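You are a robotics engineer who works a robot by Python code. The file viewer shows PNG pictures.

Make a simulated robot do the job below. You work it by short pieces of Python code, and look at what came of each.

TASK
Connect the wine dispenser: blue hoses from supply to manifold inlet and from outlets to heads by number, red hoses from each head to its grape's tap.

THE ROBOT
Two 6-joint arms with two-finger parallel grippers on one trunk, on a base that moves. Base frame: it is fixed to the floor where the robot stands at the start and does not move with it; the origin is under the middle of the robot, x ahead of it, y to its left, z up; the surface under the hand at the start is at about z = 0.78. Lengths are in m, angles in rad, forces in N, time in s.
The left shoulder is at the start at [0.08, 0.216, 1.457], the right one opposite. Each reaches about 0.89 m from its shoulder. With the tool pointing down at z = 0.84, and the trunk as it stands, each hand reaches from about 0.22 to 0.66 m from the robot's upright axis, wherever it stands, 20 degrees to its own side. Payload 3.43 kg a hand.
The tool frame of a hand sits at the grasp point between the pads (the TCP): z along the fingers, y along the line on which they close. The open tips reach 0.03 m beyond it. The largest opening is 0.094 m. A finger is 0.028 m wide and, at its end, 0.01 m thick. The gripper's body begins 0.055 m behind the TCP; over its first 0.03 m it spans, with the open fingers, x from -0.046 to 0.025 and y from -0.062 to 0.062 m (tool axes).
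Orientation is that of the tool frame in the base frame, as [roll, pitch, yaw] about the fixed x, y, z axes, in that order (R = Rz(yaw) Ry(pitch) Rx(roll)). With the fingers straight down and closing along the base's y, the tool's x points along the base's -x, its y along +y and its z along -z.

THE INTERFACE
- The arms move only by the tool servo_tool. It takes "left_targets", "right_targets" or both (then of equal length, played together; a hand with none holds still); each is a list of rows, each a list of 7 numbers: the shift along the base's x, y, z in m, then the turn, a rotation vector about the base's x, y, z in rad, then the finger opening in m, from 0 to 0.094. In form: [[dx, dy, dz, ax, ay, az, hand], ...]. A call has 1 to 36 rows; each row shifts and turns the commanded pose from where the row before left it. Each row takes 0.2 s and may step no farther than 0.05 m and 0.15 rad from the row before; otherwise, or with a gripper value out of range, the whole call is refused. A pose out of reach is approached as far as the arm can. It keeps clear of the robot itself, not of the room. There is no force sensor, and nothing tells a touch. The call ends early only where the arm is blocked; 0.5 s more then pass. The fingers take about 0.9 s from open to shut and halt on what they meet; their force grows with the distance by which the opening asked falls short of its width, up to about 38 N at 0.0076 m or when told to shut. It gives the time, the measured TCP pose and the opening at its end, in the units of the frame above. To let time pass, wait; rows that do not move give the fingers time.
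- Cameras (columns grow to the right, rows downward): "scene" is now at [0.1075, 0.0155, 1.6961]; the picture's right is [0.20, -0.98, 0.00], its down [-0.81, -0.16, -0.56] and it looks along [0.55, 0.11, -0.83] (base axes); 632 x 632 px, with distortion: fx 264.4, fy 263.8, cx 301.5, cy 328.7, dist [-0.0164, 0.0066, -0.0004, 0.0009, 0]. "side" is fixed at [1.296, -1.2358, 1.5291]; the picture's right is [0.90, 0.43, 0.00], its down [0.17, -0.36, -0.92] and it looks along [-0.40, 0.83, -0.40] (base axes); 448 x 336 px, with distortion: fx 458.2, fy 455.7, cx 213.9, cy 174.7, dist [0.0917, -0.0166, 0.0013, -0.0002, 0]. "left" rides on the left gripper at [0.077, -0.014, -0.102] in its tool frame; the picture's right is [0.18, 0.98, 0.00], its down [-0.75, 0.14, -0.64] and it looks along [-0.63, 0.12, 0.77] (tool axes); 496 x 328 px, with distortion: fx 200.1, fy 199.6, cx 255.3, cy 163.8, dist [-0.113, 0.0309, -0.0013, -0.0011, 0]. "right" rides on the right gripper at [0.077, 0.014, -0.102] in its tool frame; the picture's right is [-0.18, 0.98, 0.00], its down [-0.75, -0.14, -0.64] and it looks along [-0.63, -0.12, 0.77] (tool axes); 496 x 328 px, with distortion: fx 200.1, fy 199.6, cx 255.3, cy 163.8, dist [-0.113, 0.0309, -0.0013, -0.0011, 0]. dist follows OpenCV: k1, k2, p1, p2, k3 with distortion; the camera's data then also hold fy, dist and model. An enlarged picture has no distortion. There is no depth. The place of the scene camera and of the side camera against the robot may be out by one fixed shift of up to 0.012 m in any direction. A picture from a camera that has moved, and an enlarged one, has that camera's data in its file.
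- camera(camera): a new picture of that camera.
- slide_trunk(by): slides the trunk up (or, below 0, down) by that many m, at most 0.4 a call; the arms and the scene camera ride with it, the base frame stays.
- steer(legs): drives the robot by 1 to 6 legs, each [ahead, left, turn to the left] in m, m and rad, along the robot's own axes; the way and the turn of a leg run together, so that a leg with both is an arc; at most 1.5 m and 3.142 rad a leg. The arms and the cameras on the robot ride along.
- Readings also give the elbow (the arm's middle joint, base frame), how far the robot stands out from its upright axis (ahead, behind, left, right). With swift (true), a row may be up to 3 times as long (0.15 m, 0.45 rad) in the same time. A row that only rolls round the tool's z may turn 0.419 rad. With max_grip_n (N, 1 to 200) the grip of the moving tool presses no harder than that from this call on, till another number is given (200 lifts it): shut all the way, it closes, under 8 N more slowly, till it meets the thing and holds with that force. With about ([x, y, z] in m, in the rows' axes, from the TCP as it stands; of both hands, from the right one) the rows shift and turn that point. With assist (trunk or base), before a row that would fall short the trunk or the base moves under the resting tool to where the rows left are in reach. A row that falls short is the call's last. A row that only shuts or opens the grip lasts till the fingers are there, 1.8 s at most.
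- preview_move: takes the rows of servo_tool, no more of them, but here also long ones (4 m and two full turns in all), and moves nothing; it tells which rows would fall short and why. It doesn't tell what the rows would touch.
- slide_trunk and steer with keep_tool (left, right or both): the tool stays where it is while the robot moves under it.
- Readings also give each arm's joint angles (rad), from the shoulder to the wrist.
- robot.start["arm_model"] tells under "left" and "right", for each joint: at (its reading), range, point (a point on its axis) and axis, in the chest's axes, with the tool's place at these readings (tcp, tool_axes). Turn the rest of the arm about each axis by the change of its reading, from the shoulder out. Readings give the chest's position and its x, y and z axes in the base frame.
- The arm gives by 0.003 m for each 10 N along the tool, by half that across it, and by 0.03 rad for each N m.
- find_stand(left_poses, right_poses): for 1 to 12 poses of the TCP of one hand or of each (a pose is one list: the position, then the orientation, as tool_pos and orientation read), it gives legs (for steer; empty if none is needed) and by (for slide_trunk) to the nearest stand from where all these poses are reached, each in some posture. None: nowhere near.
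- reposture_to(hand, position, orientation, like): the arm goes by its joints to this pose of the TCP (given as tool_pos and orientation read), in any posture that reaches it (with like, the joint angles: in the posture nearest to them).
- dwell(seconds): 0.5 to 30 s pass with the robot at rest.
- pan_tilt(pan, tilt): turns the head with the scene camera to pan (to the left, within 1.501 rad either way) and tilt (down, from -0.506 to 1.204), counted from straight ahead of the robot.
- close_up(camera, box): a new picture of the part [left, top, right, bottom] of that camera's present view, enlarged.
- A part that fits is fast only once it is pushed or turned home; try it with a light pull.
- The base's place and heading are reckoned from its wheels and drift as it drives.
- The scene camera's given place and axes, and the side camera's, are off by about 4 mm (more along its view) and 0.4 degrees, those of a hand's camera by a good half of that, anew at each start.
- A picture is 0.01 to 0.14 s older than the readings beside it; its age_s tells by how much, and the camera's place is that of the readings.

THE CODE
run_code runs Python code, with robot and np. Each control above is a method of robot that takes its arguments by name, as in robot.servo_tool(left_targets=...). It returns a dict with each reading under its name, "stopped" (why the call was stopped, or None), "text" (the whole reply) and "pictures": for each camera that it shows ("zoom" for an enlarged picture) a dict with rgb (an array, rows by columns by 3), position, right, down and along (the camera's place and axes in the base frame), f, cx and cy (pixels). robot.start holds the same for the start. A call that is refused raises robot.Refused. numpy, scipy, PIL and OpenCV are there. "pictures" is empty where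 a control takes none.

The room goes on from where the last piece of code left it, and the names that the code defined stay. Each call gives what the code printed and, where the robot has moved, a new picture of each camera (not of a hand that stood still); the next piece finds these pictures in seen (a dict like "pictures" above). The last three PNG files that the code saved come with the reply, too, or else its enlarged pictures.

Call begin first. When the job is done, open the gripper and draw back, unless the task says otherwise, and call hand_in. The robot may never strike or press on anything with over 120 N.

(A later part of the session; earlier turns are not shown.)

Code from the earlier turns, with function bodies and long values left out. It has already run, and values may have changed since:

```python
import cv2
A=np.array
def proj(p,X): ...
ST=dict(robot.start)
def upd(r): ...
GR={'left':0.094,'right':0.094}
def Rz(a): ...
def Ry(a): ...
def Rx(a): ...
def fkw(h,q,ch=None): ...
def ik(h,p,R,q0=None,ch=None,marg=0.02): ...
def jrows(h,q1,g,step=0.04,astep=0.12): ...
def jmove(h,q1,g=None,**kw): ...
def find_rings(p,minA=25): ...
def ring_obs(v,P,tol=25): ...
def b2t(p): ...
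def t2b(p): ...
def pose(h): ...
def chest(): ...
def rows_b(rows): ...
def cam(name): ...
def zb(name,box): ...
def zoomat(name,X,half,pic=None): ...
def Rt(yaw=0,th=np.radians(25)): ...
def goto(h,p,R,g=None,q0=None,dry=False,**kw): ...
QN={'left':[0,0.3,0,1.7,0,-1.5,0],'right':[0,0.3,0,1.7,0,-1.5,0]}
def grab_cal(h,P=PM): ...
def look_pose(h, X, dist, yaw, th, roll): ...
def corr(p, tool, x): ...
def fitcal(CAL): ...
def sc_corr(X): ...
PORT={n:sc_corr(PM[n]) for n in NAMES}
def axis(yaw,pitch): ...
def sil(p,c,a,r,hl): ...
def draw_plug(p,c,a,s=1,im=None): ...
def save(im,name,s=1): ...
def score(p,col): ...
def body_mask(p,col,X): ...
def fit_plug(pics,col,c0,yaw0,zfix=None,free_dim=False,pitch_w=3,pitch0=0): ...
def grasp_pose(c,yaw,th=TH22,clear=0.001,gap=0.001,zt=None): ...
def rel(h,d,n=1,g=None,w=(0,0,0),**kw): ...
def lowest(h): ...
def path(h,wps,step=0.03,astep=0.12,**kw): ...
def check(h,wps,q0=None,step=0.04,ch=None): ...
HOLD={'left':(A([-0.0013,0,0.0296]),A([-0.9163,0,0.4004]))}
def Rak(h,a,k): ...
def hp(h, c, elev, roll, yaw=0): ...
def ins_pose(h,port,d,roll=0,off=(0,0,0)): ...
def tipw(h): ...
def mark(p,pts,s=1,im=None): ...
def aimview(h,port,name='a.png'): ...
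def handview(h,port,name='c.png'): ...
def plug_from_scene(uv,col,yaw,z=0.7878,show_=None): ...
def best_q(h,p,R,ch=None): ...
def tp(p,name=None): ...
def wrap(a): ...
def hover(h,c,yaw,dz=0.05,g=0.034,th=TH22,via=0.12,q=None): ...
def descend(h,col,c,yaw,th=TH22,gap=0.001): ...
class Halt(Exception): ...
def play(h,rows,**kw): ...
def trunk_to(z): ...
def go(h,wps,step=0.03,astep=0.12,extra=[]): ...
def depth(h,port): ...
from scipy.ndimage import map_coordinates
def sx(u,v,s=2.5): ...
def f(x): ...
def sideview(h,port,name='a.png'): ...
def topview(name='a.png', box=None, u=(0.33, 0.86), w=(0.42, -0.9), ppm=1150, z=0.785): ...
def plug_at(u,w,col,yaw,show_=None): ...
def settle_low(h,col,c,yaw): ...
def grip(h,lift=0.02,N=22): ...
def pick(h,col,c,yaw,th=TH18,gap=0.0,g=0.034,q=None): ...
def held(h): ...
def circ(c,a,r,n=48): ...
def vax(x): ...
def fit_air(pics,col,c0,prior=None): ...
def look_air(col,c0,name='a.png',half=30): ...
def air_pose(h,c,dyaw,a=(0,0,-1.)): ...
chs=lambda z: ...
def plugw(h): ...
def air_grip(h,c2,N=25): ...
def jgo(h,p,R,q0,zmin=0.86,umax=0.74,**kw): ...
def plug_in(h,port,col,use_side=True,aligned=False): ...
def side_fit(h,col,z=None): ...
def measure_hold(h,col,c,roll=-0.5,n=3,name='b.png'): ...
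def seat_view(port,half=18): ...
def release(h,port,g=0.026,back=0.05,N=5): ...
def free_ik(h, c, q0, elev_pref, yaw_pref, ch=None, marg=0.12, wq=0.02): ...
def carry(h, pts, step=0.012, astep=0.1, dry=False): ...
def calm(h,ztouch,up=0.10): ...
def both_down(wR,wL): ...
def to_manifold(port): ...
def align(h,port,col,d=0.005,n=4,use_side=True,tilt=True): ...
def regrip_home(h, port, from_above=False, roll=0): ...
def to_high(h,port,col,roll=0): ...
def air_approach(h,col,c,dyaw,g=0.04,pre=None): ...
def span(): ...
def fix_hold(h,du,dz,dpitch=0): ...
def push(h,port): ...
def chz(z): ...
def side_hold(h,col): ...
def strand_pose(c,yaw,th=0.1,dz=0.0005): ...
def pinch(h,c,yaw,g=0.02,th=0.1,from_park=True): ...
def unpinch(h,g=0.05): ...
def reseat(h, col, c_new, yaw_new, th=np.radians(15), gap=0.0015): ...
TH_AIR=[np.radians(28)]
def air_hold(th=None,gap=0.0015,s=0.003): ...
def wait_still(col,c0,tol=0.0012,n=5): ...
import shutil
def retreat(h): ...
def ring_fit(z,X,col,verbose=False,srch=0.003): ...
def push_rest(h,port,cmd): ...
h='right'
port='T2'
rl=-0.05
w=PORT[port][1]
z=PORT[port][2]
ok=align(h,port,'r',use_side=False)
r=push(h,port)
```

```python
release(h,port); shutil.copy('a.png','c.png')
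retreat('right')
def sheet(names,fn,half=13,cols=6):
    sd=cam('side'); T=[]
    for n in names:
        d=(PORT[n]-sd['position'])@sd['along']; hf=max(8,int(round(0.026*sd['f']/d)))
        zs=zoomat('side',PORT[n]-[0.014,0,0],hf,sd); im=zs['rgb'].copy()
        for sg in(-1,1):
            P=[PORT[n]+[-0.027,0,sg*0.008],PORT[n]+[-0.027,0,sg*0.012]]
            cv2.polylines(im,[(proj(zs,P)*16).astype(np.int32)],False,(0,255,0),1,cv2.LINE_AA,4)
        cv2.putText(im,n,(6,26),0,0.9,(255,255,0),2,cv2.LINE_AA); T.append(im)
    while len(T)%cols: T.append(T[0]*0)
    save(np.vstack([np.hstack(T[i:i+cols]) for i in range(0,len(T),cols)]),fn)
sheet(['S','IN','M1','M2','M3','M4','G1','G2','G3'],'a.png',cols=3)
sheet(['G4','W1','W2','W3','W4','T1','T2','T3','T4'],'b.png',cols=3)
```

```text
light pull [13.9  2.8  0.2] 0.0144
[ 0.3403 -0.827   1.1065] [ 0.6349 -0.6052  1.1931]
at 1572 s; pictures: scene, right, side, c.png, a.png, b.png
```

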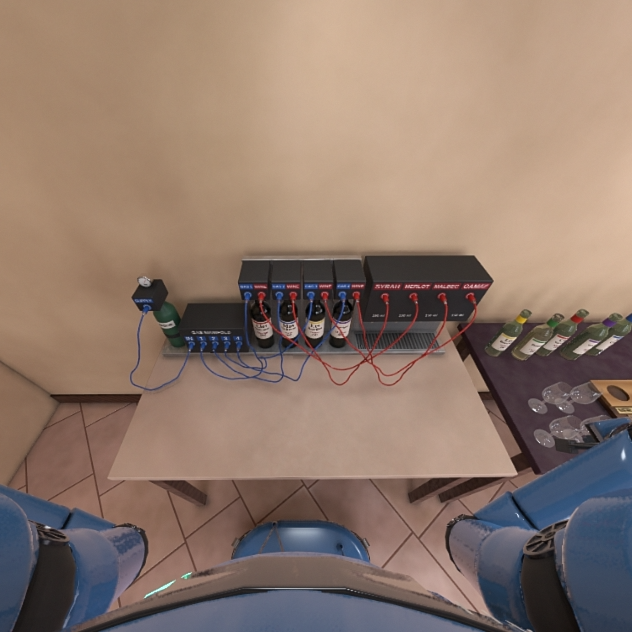

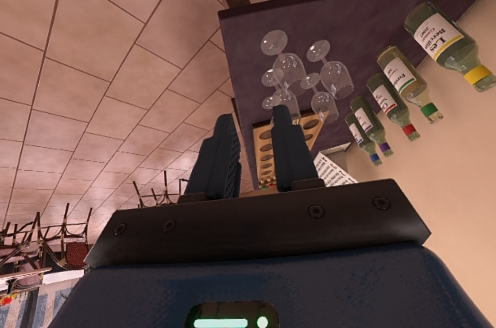

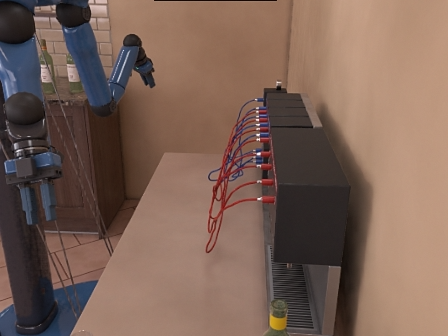

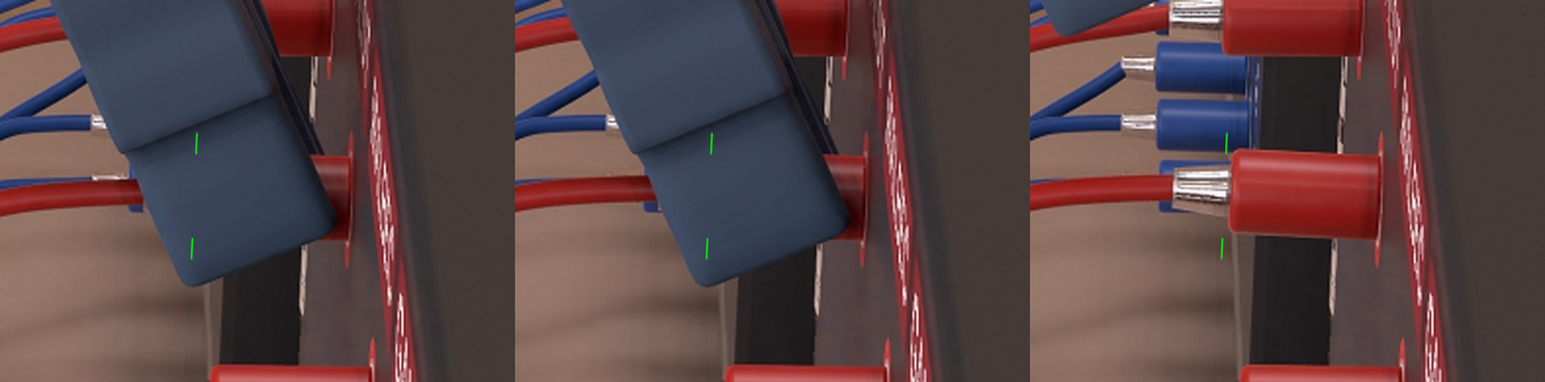

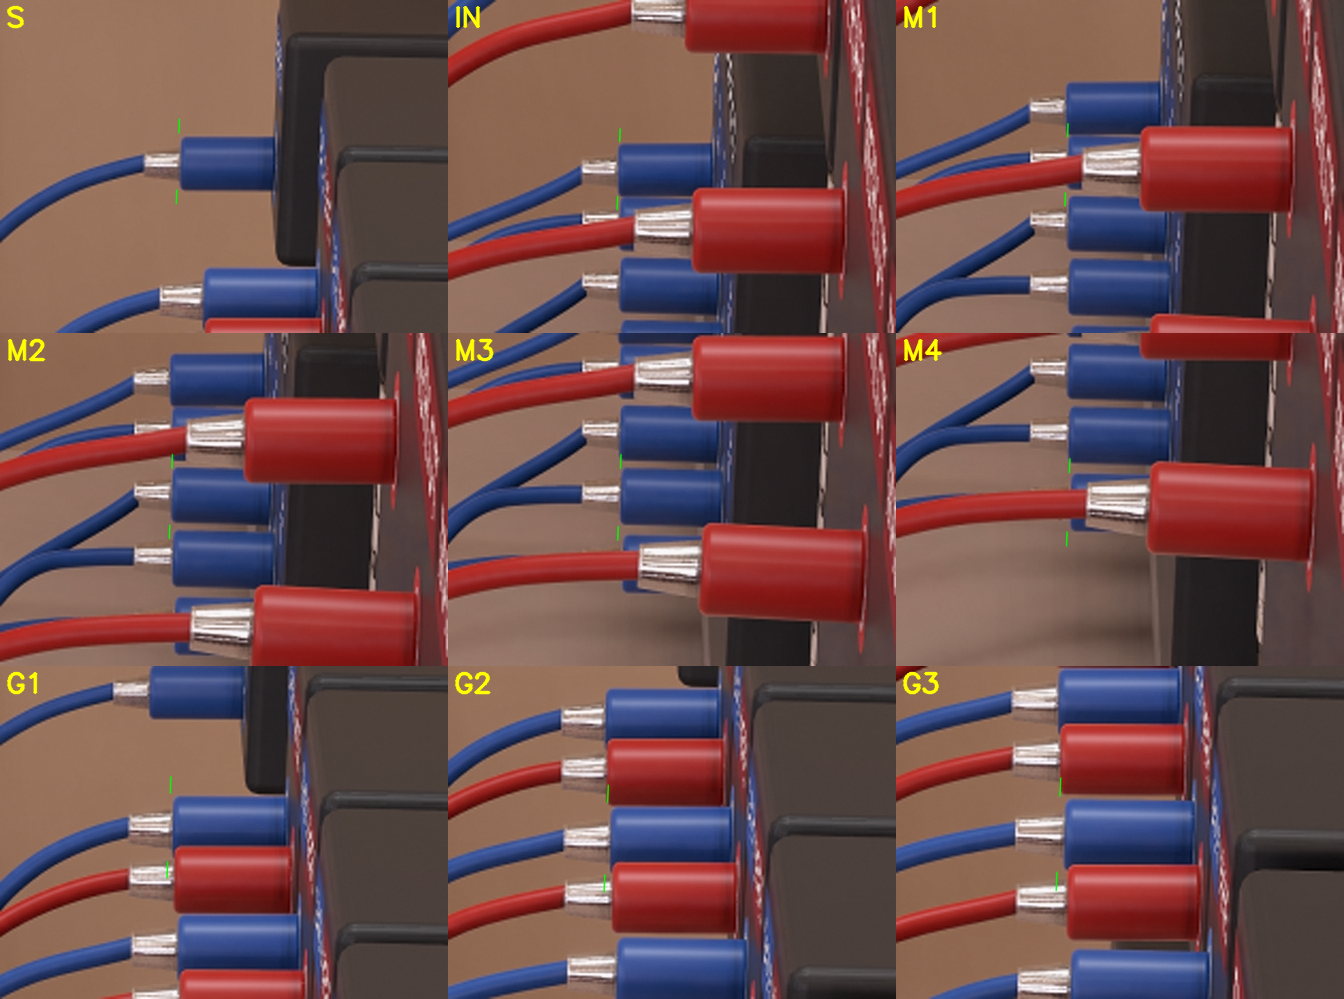

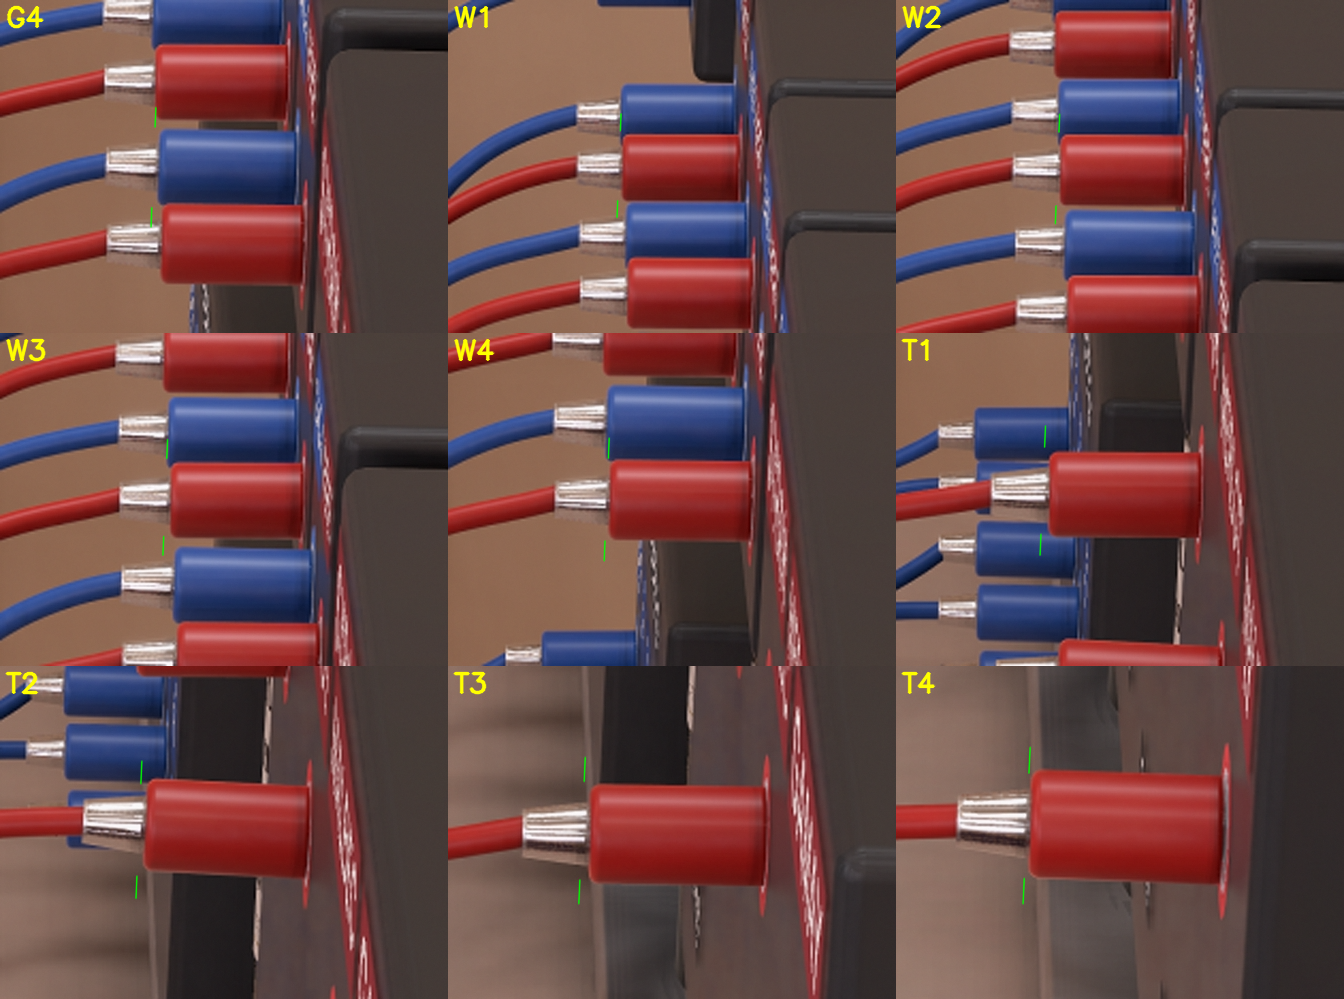

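```python
h='right'; port='T4'; rl=-0.12; TH_AIR[0]=np.radians(28)
trunk_to(1.38)
HOLD[h]=air_hold(gap=0.004,s=0.001); p,R=ins_pose(h,port,-0.0138,rl); GR[h]=0.028
P=jgo(h,p-R[:,2]*0.06+[-0.08,0,0.01],R,QN[h],zmin=1.0); print(P.min(0),P.max(0))
regrip_home(h,port,from_above=True,roll=rl)
release(h,port)
retreat(h)
sheet(['T2','T3','T4'],'b.png',cols=3)
```

```text
[ 0.3404 -0.8349  1.066 ] [ 0.6724 -0.7475  1.1854]
move err right [0.0019 0.0024 0.0004] 0.004429074932189913 clock: 1579.7
left_tool_pos: [0.1146, 0.517, 1.0663]
left_orientation: [2.9, 0.506, -2.006]
left_gripper_width: 0.0266
left_joint angles: [1.253, 0.194, 0.0, 2.204, 0.002, -1.843, -0.41]
left_elbow: [0.1247, 0.1653, 1.0311]
right_tool_pos: [1.0034, -0.424, 1.1231]
right_orientation: [-3.006, 0.483, 
regrip [12.1  2.1 -1.4] pushed [11.7  2.1 -2.4] rest [11.8  2.2 -2.5]
light pull [11.6  2.2 -2. ] 0.0143
[ 0.3414 -0.8366  1.0671] [ 0.6308 -0.7886  1.1887]
at 1593 s; pictures: scene, right, left, side, a.png, b.png
```

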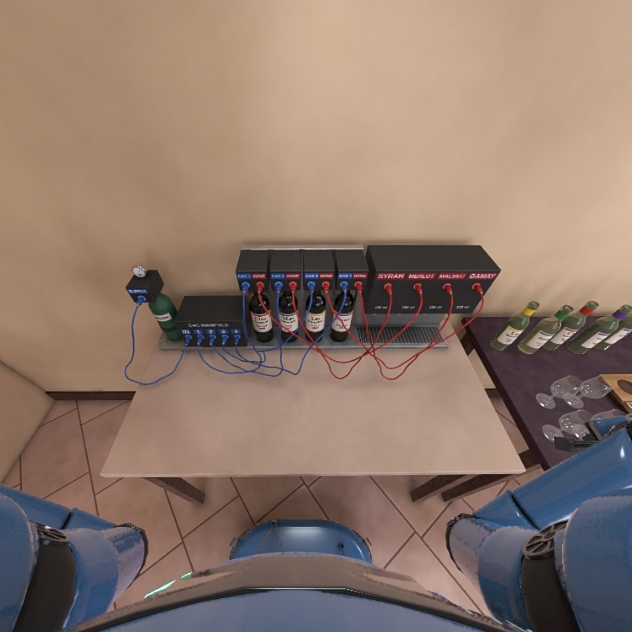

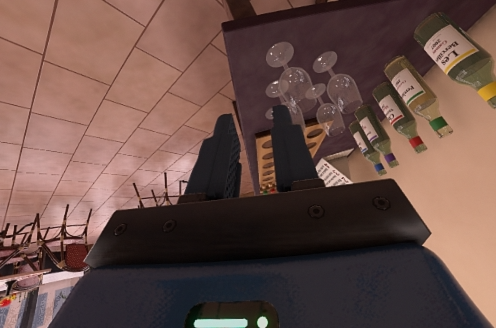

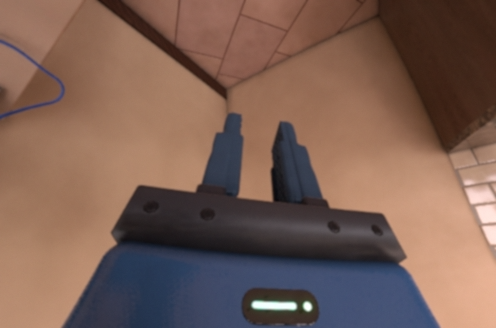

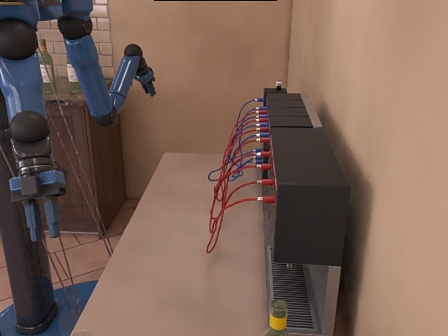

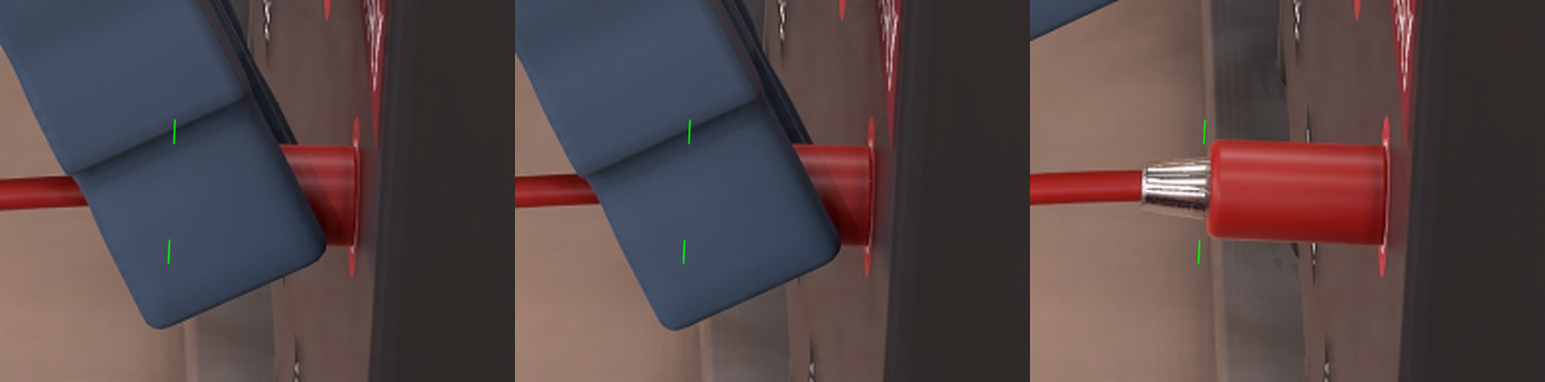

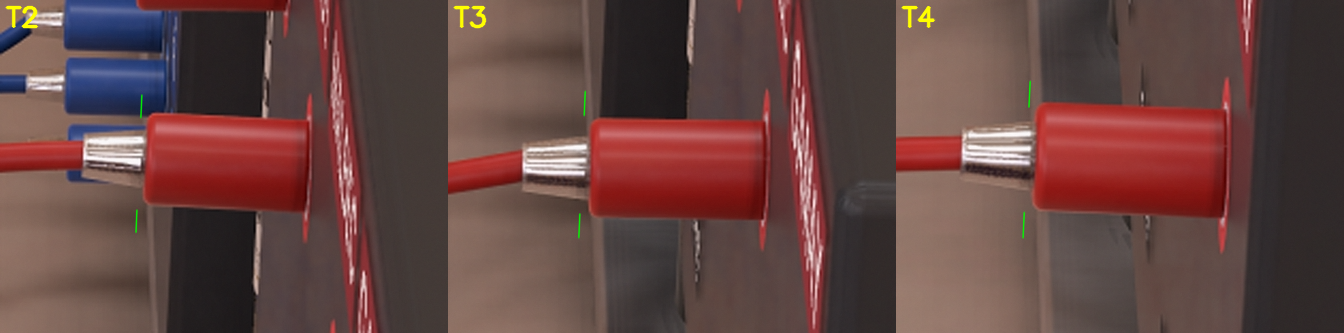

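```python
sd=cam('side'); res={}
for n,X in PORT.items():
    col='r' if n[0] in'WT' else 'b'
    zs=zoomat('side',X-[0.02,0,0],20,sd); sc=score(zs,col); us=np.arange(-0.034,-0.018,0.00005); out=[]
    for dz in(-0.002,0,0.002):
        uv=proj(zs,A([[X[0]+u,X[1],X[2]+dz] for u in us])); v=map_coordinates(sc,[uv[:,1],uv[:,0]],order=1)
        hi=np.median(v[-60:]); i=len(v)-60
        while i>0 and v[i]>hi*0.6: i-=1
        out.append(X[0]+us[i])
    res[n]=np.median(out)
for grp in(['IN','M1','M2','M3','M4'],['G1','W1','G2','W2','G3','W3','G4','W4'],['T1','T2','T3','T4'],['S']):
    print({n:round(res[n]*1000,2) for n in grp})
trunk_to(1.45)
save(zb('scene',[120,255,320,455])['rgb'][:420],'a.png',2.2)
save(zb('scene',[235,240,505,510])['rgb'][:400],'b.png',2.4)
```

```text
{'IN': np.float64(783.1), 'M1': np.float64(788.96), 'M2': np.float64(783.27), 'M3': np.float64(783.45), 'M4': np.float64(788.82)}
{'G1': np.float64(784.16), 'W1': np.float64(783.89), 'G2': np.float64(784.29), 'W2': np.float64(784.03), 'G3': np.float64(784.46), 'W3': np.float64(784.26), 'G4': np.float64(784.47), 'W4': np.float64(784.32)}
{'T1': np.float64(784.57), 'T2': np.float64(784.74), 'T3': np.float64(784.92), 'T4': np.float64(785.02)}
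{'S': np.float64(783.4)}
at 1595 s; pictures: scene, right, left, side, a.png, b.png
```

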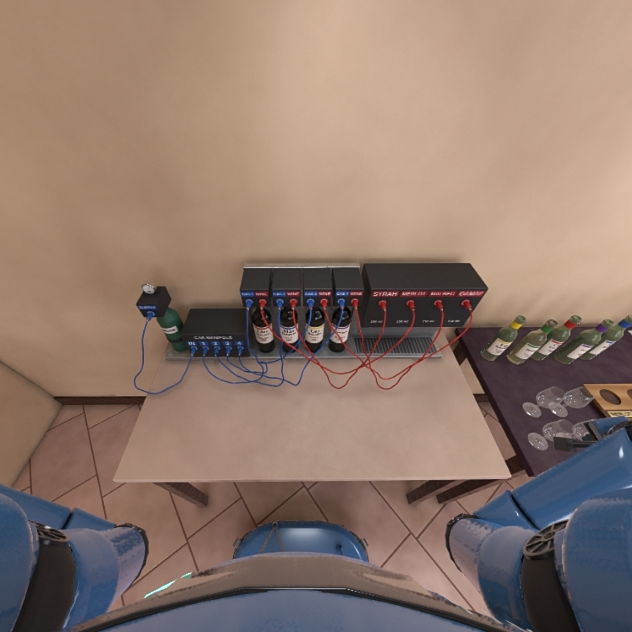

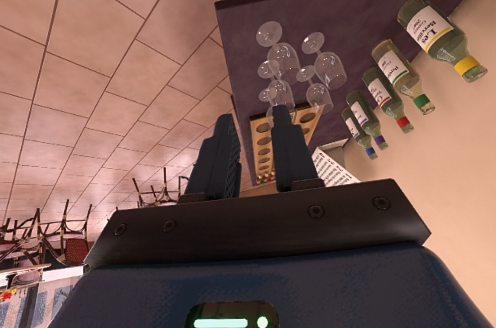

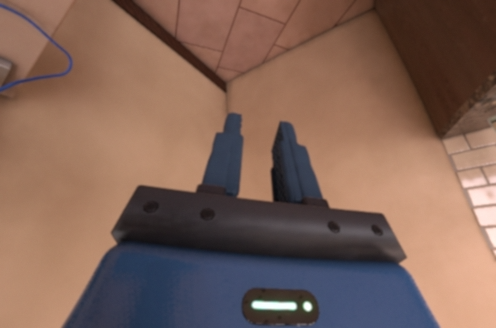

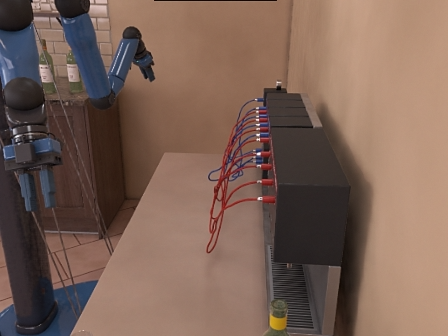

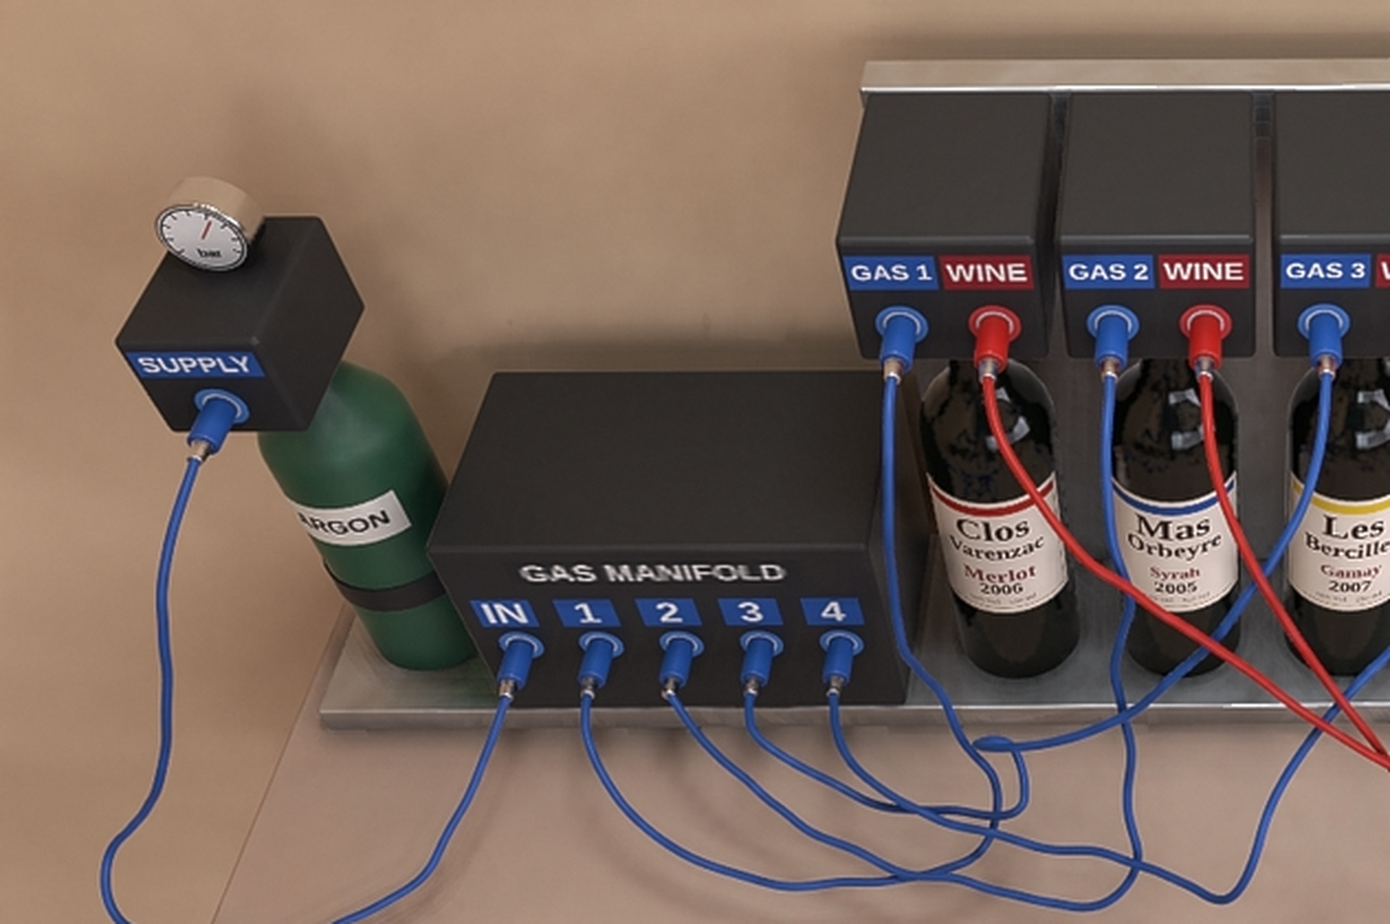

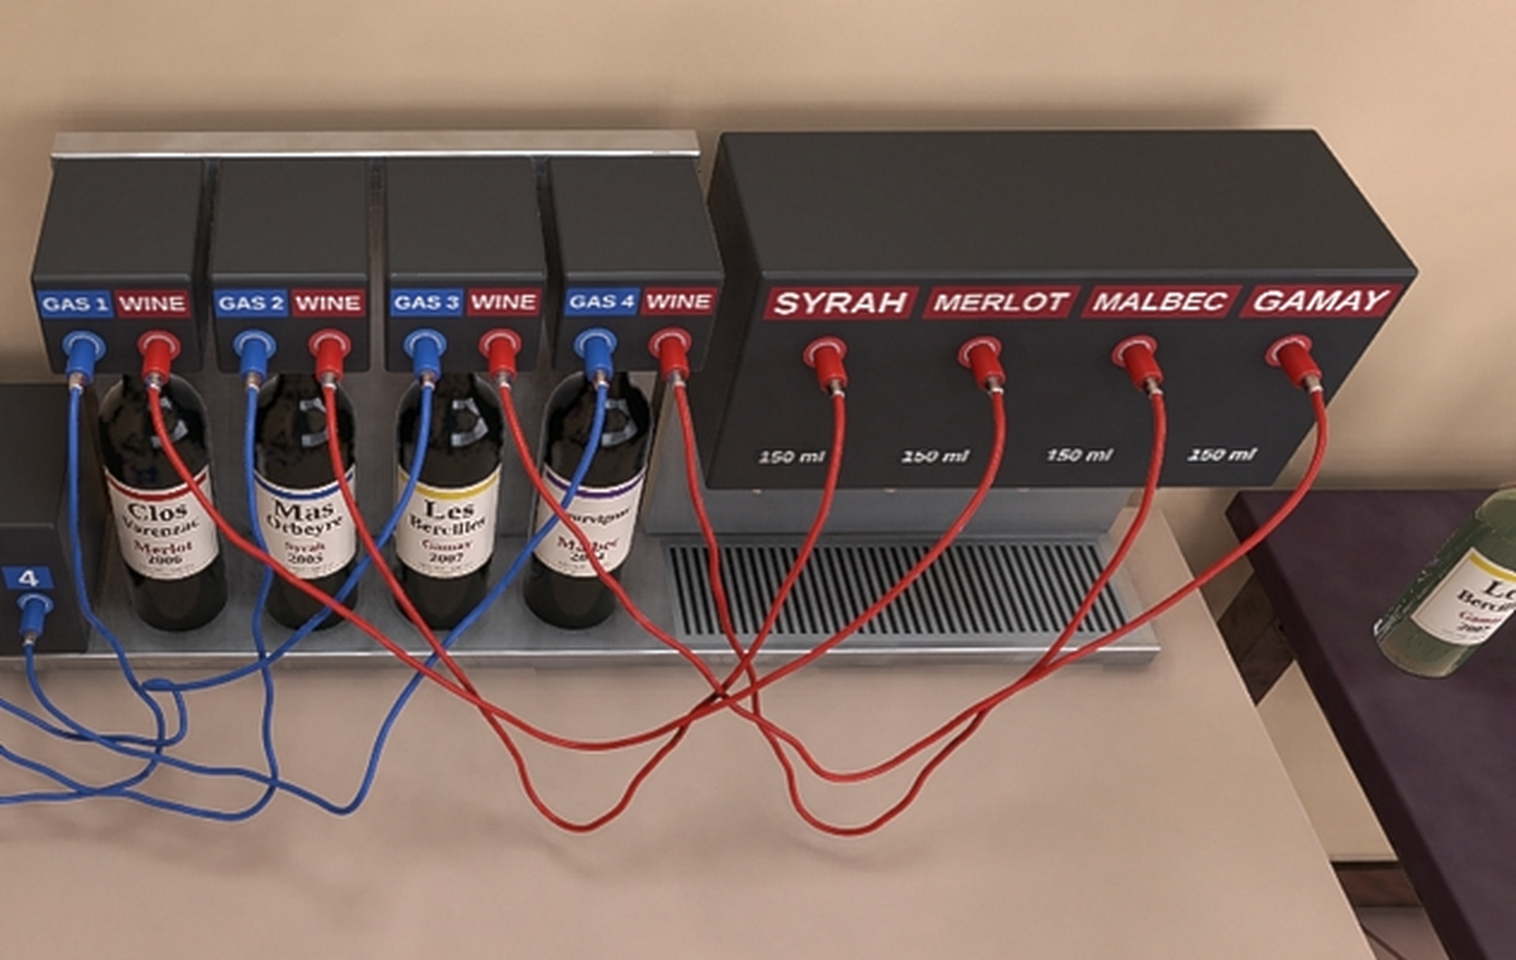

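```python
rel('left',[0,0,0],g=0.09,max_grip_n=200); rel('right',[0,0,0],g=0.09,max_grip_n=200)
upd(robot.dwell(seconds=4))
print(ST['left_gripper_width'],ST['right_gripper_width'],pose('left')[0],pose('right')[0])
save(zb('scene',[180,315,250,385])['rgb'],'a.png',1.4)
save(zb('side',[200,85,320,215])['rgb'],'b.png',2)
```

```text
0.0907 0.0899 [0.2876 0.4448 1.136 ] [ 0.3427 -0.8267  1.1346]
at 1601 s; pictures: scene, right, left, side, a.png, b.png
```

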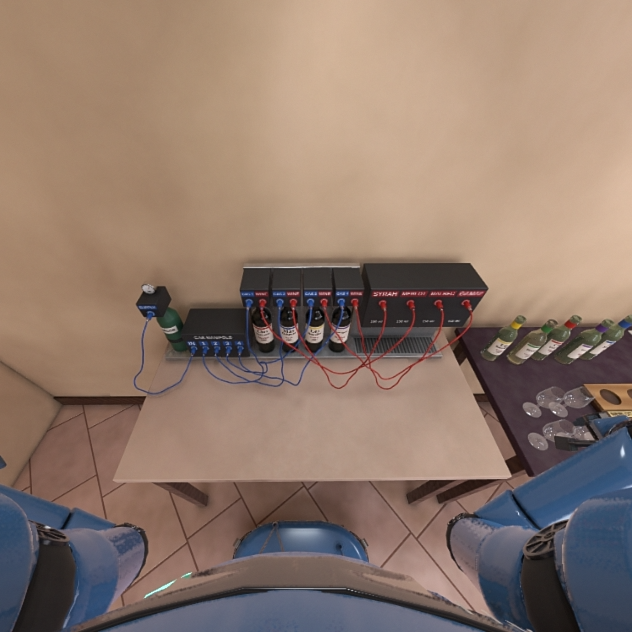

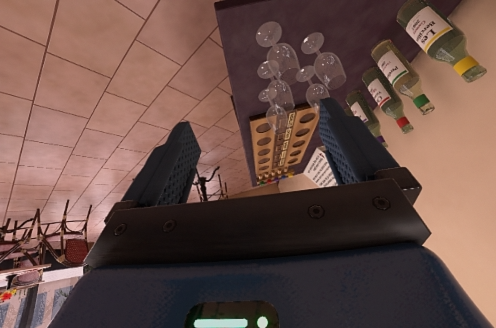

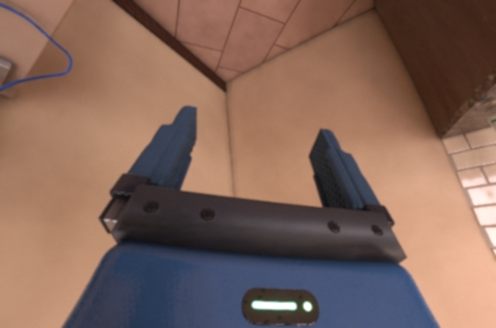

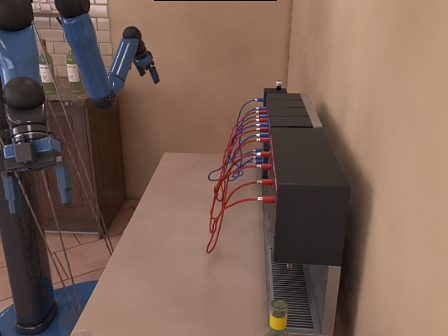

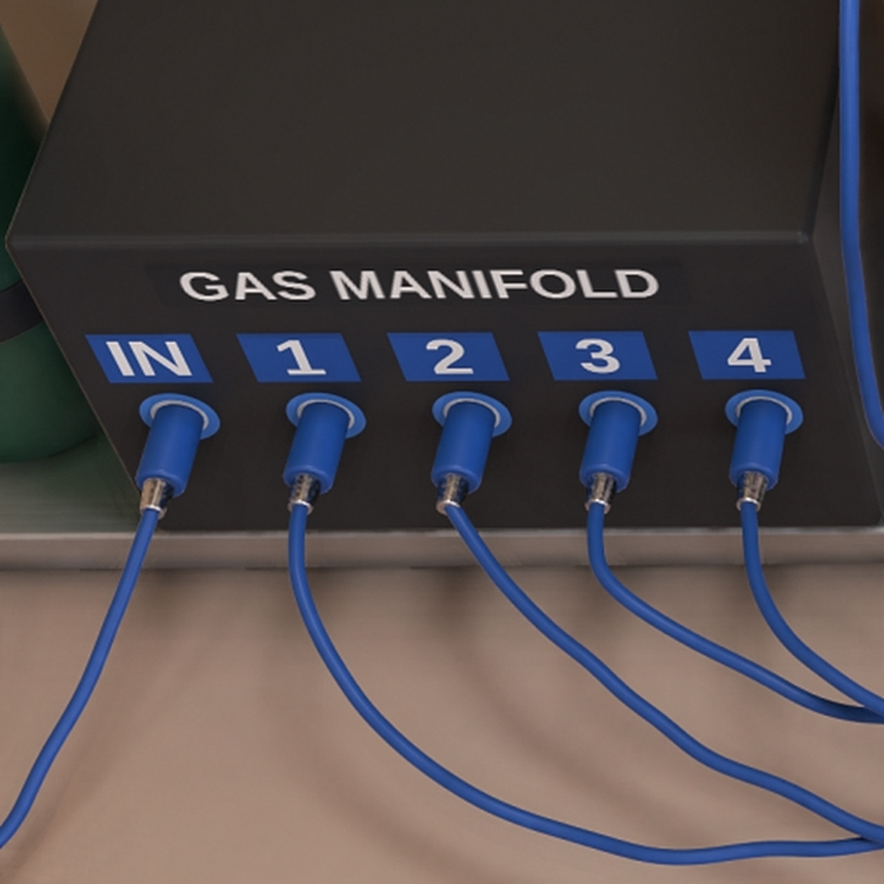

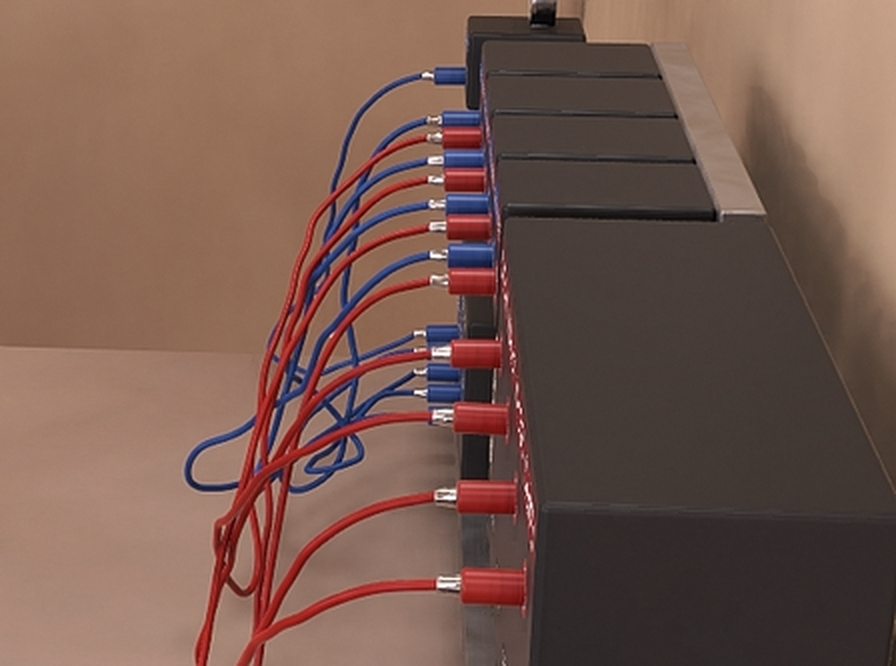

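Request:
hand_in()

```text
Handed in.
```

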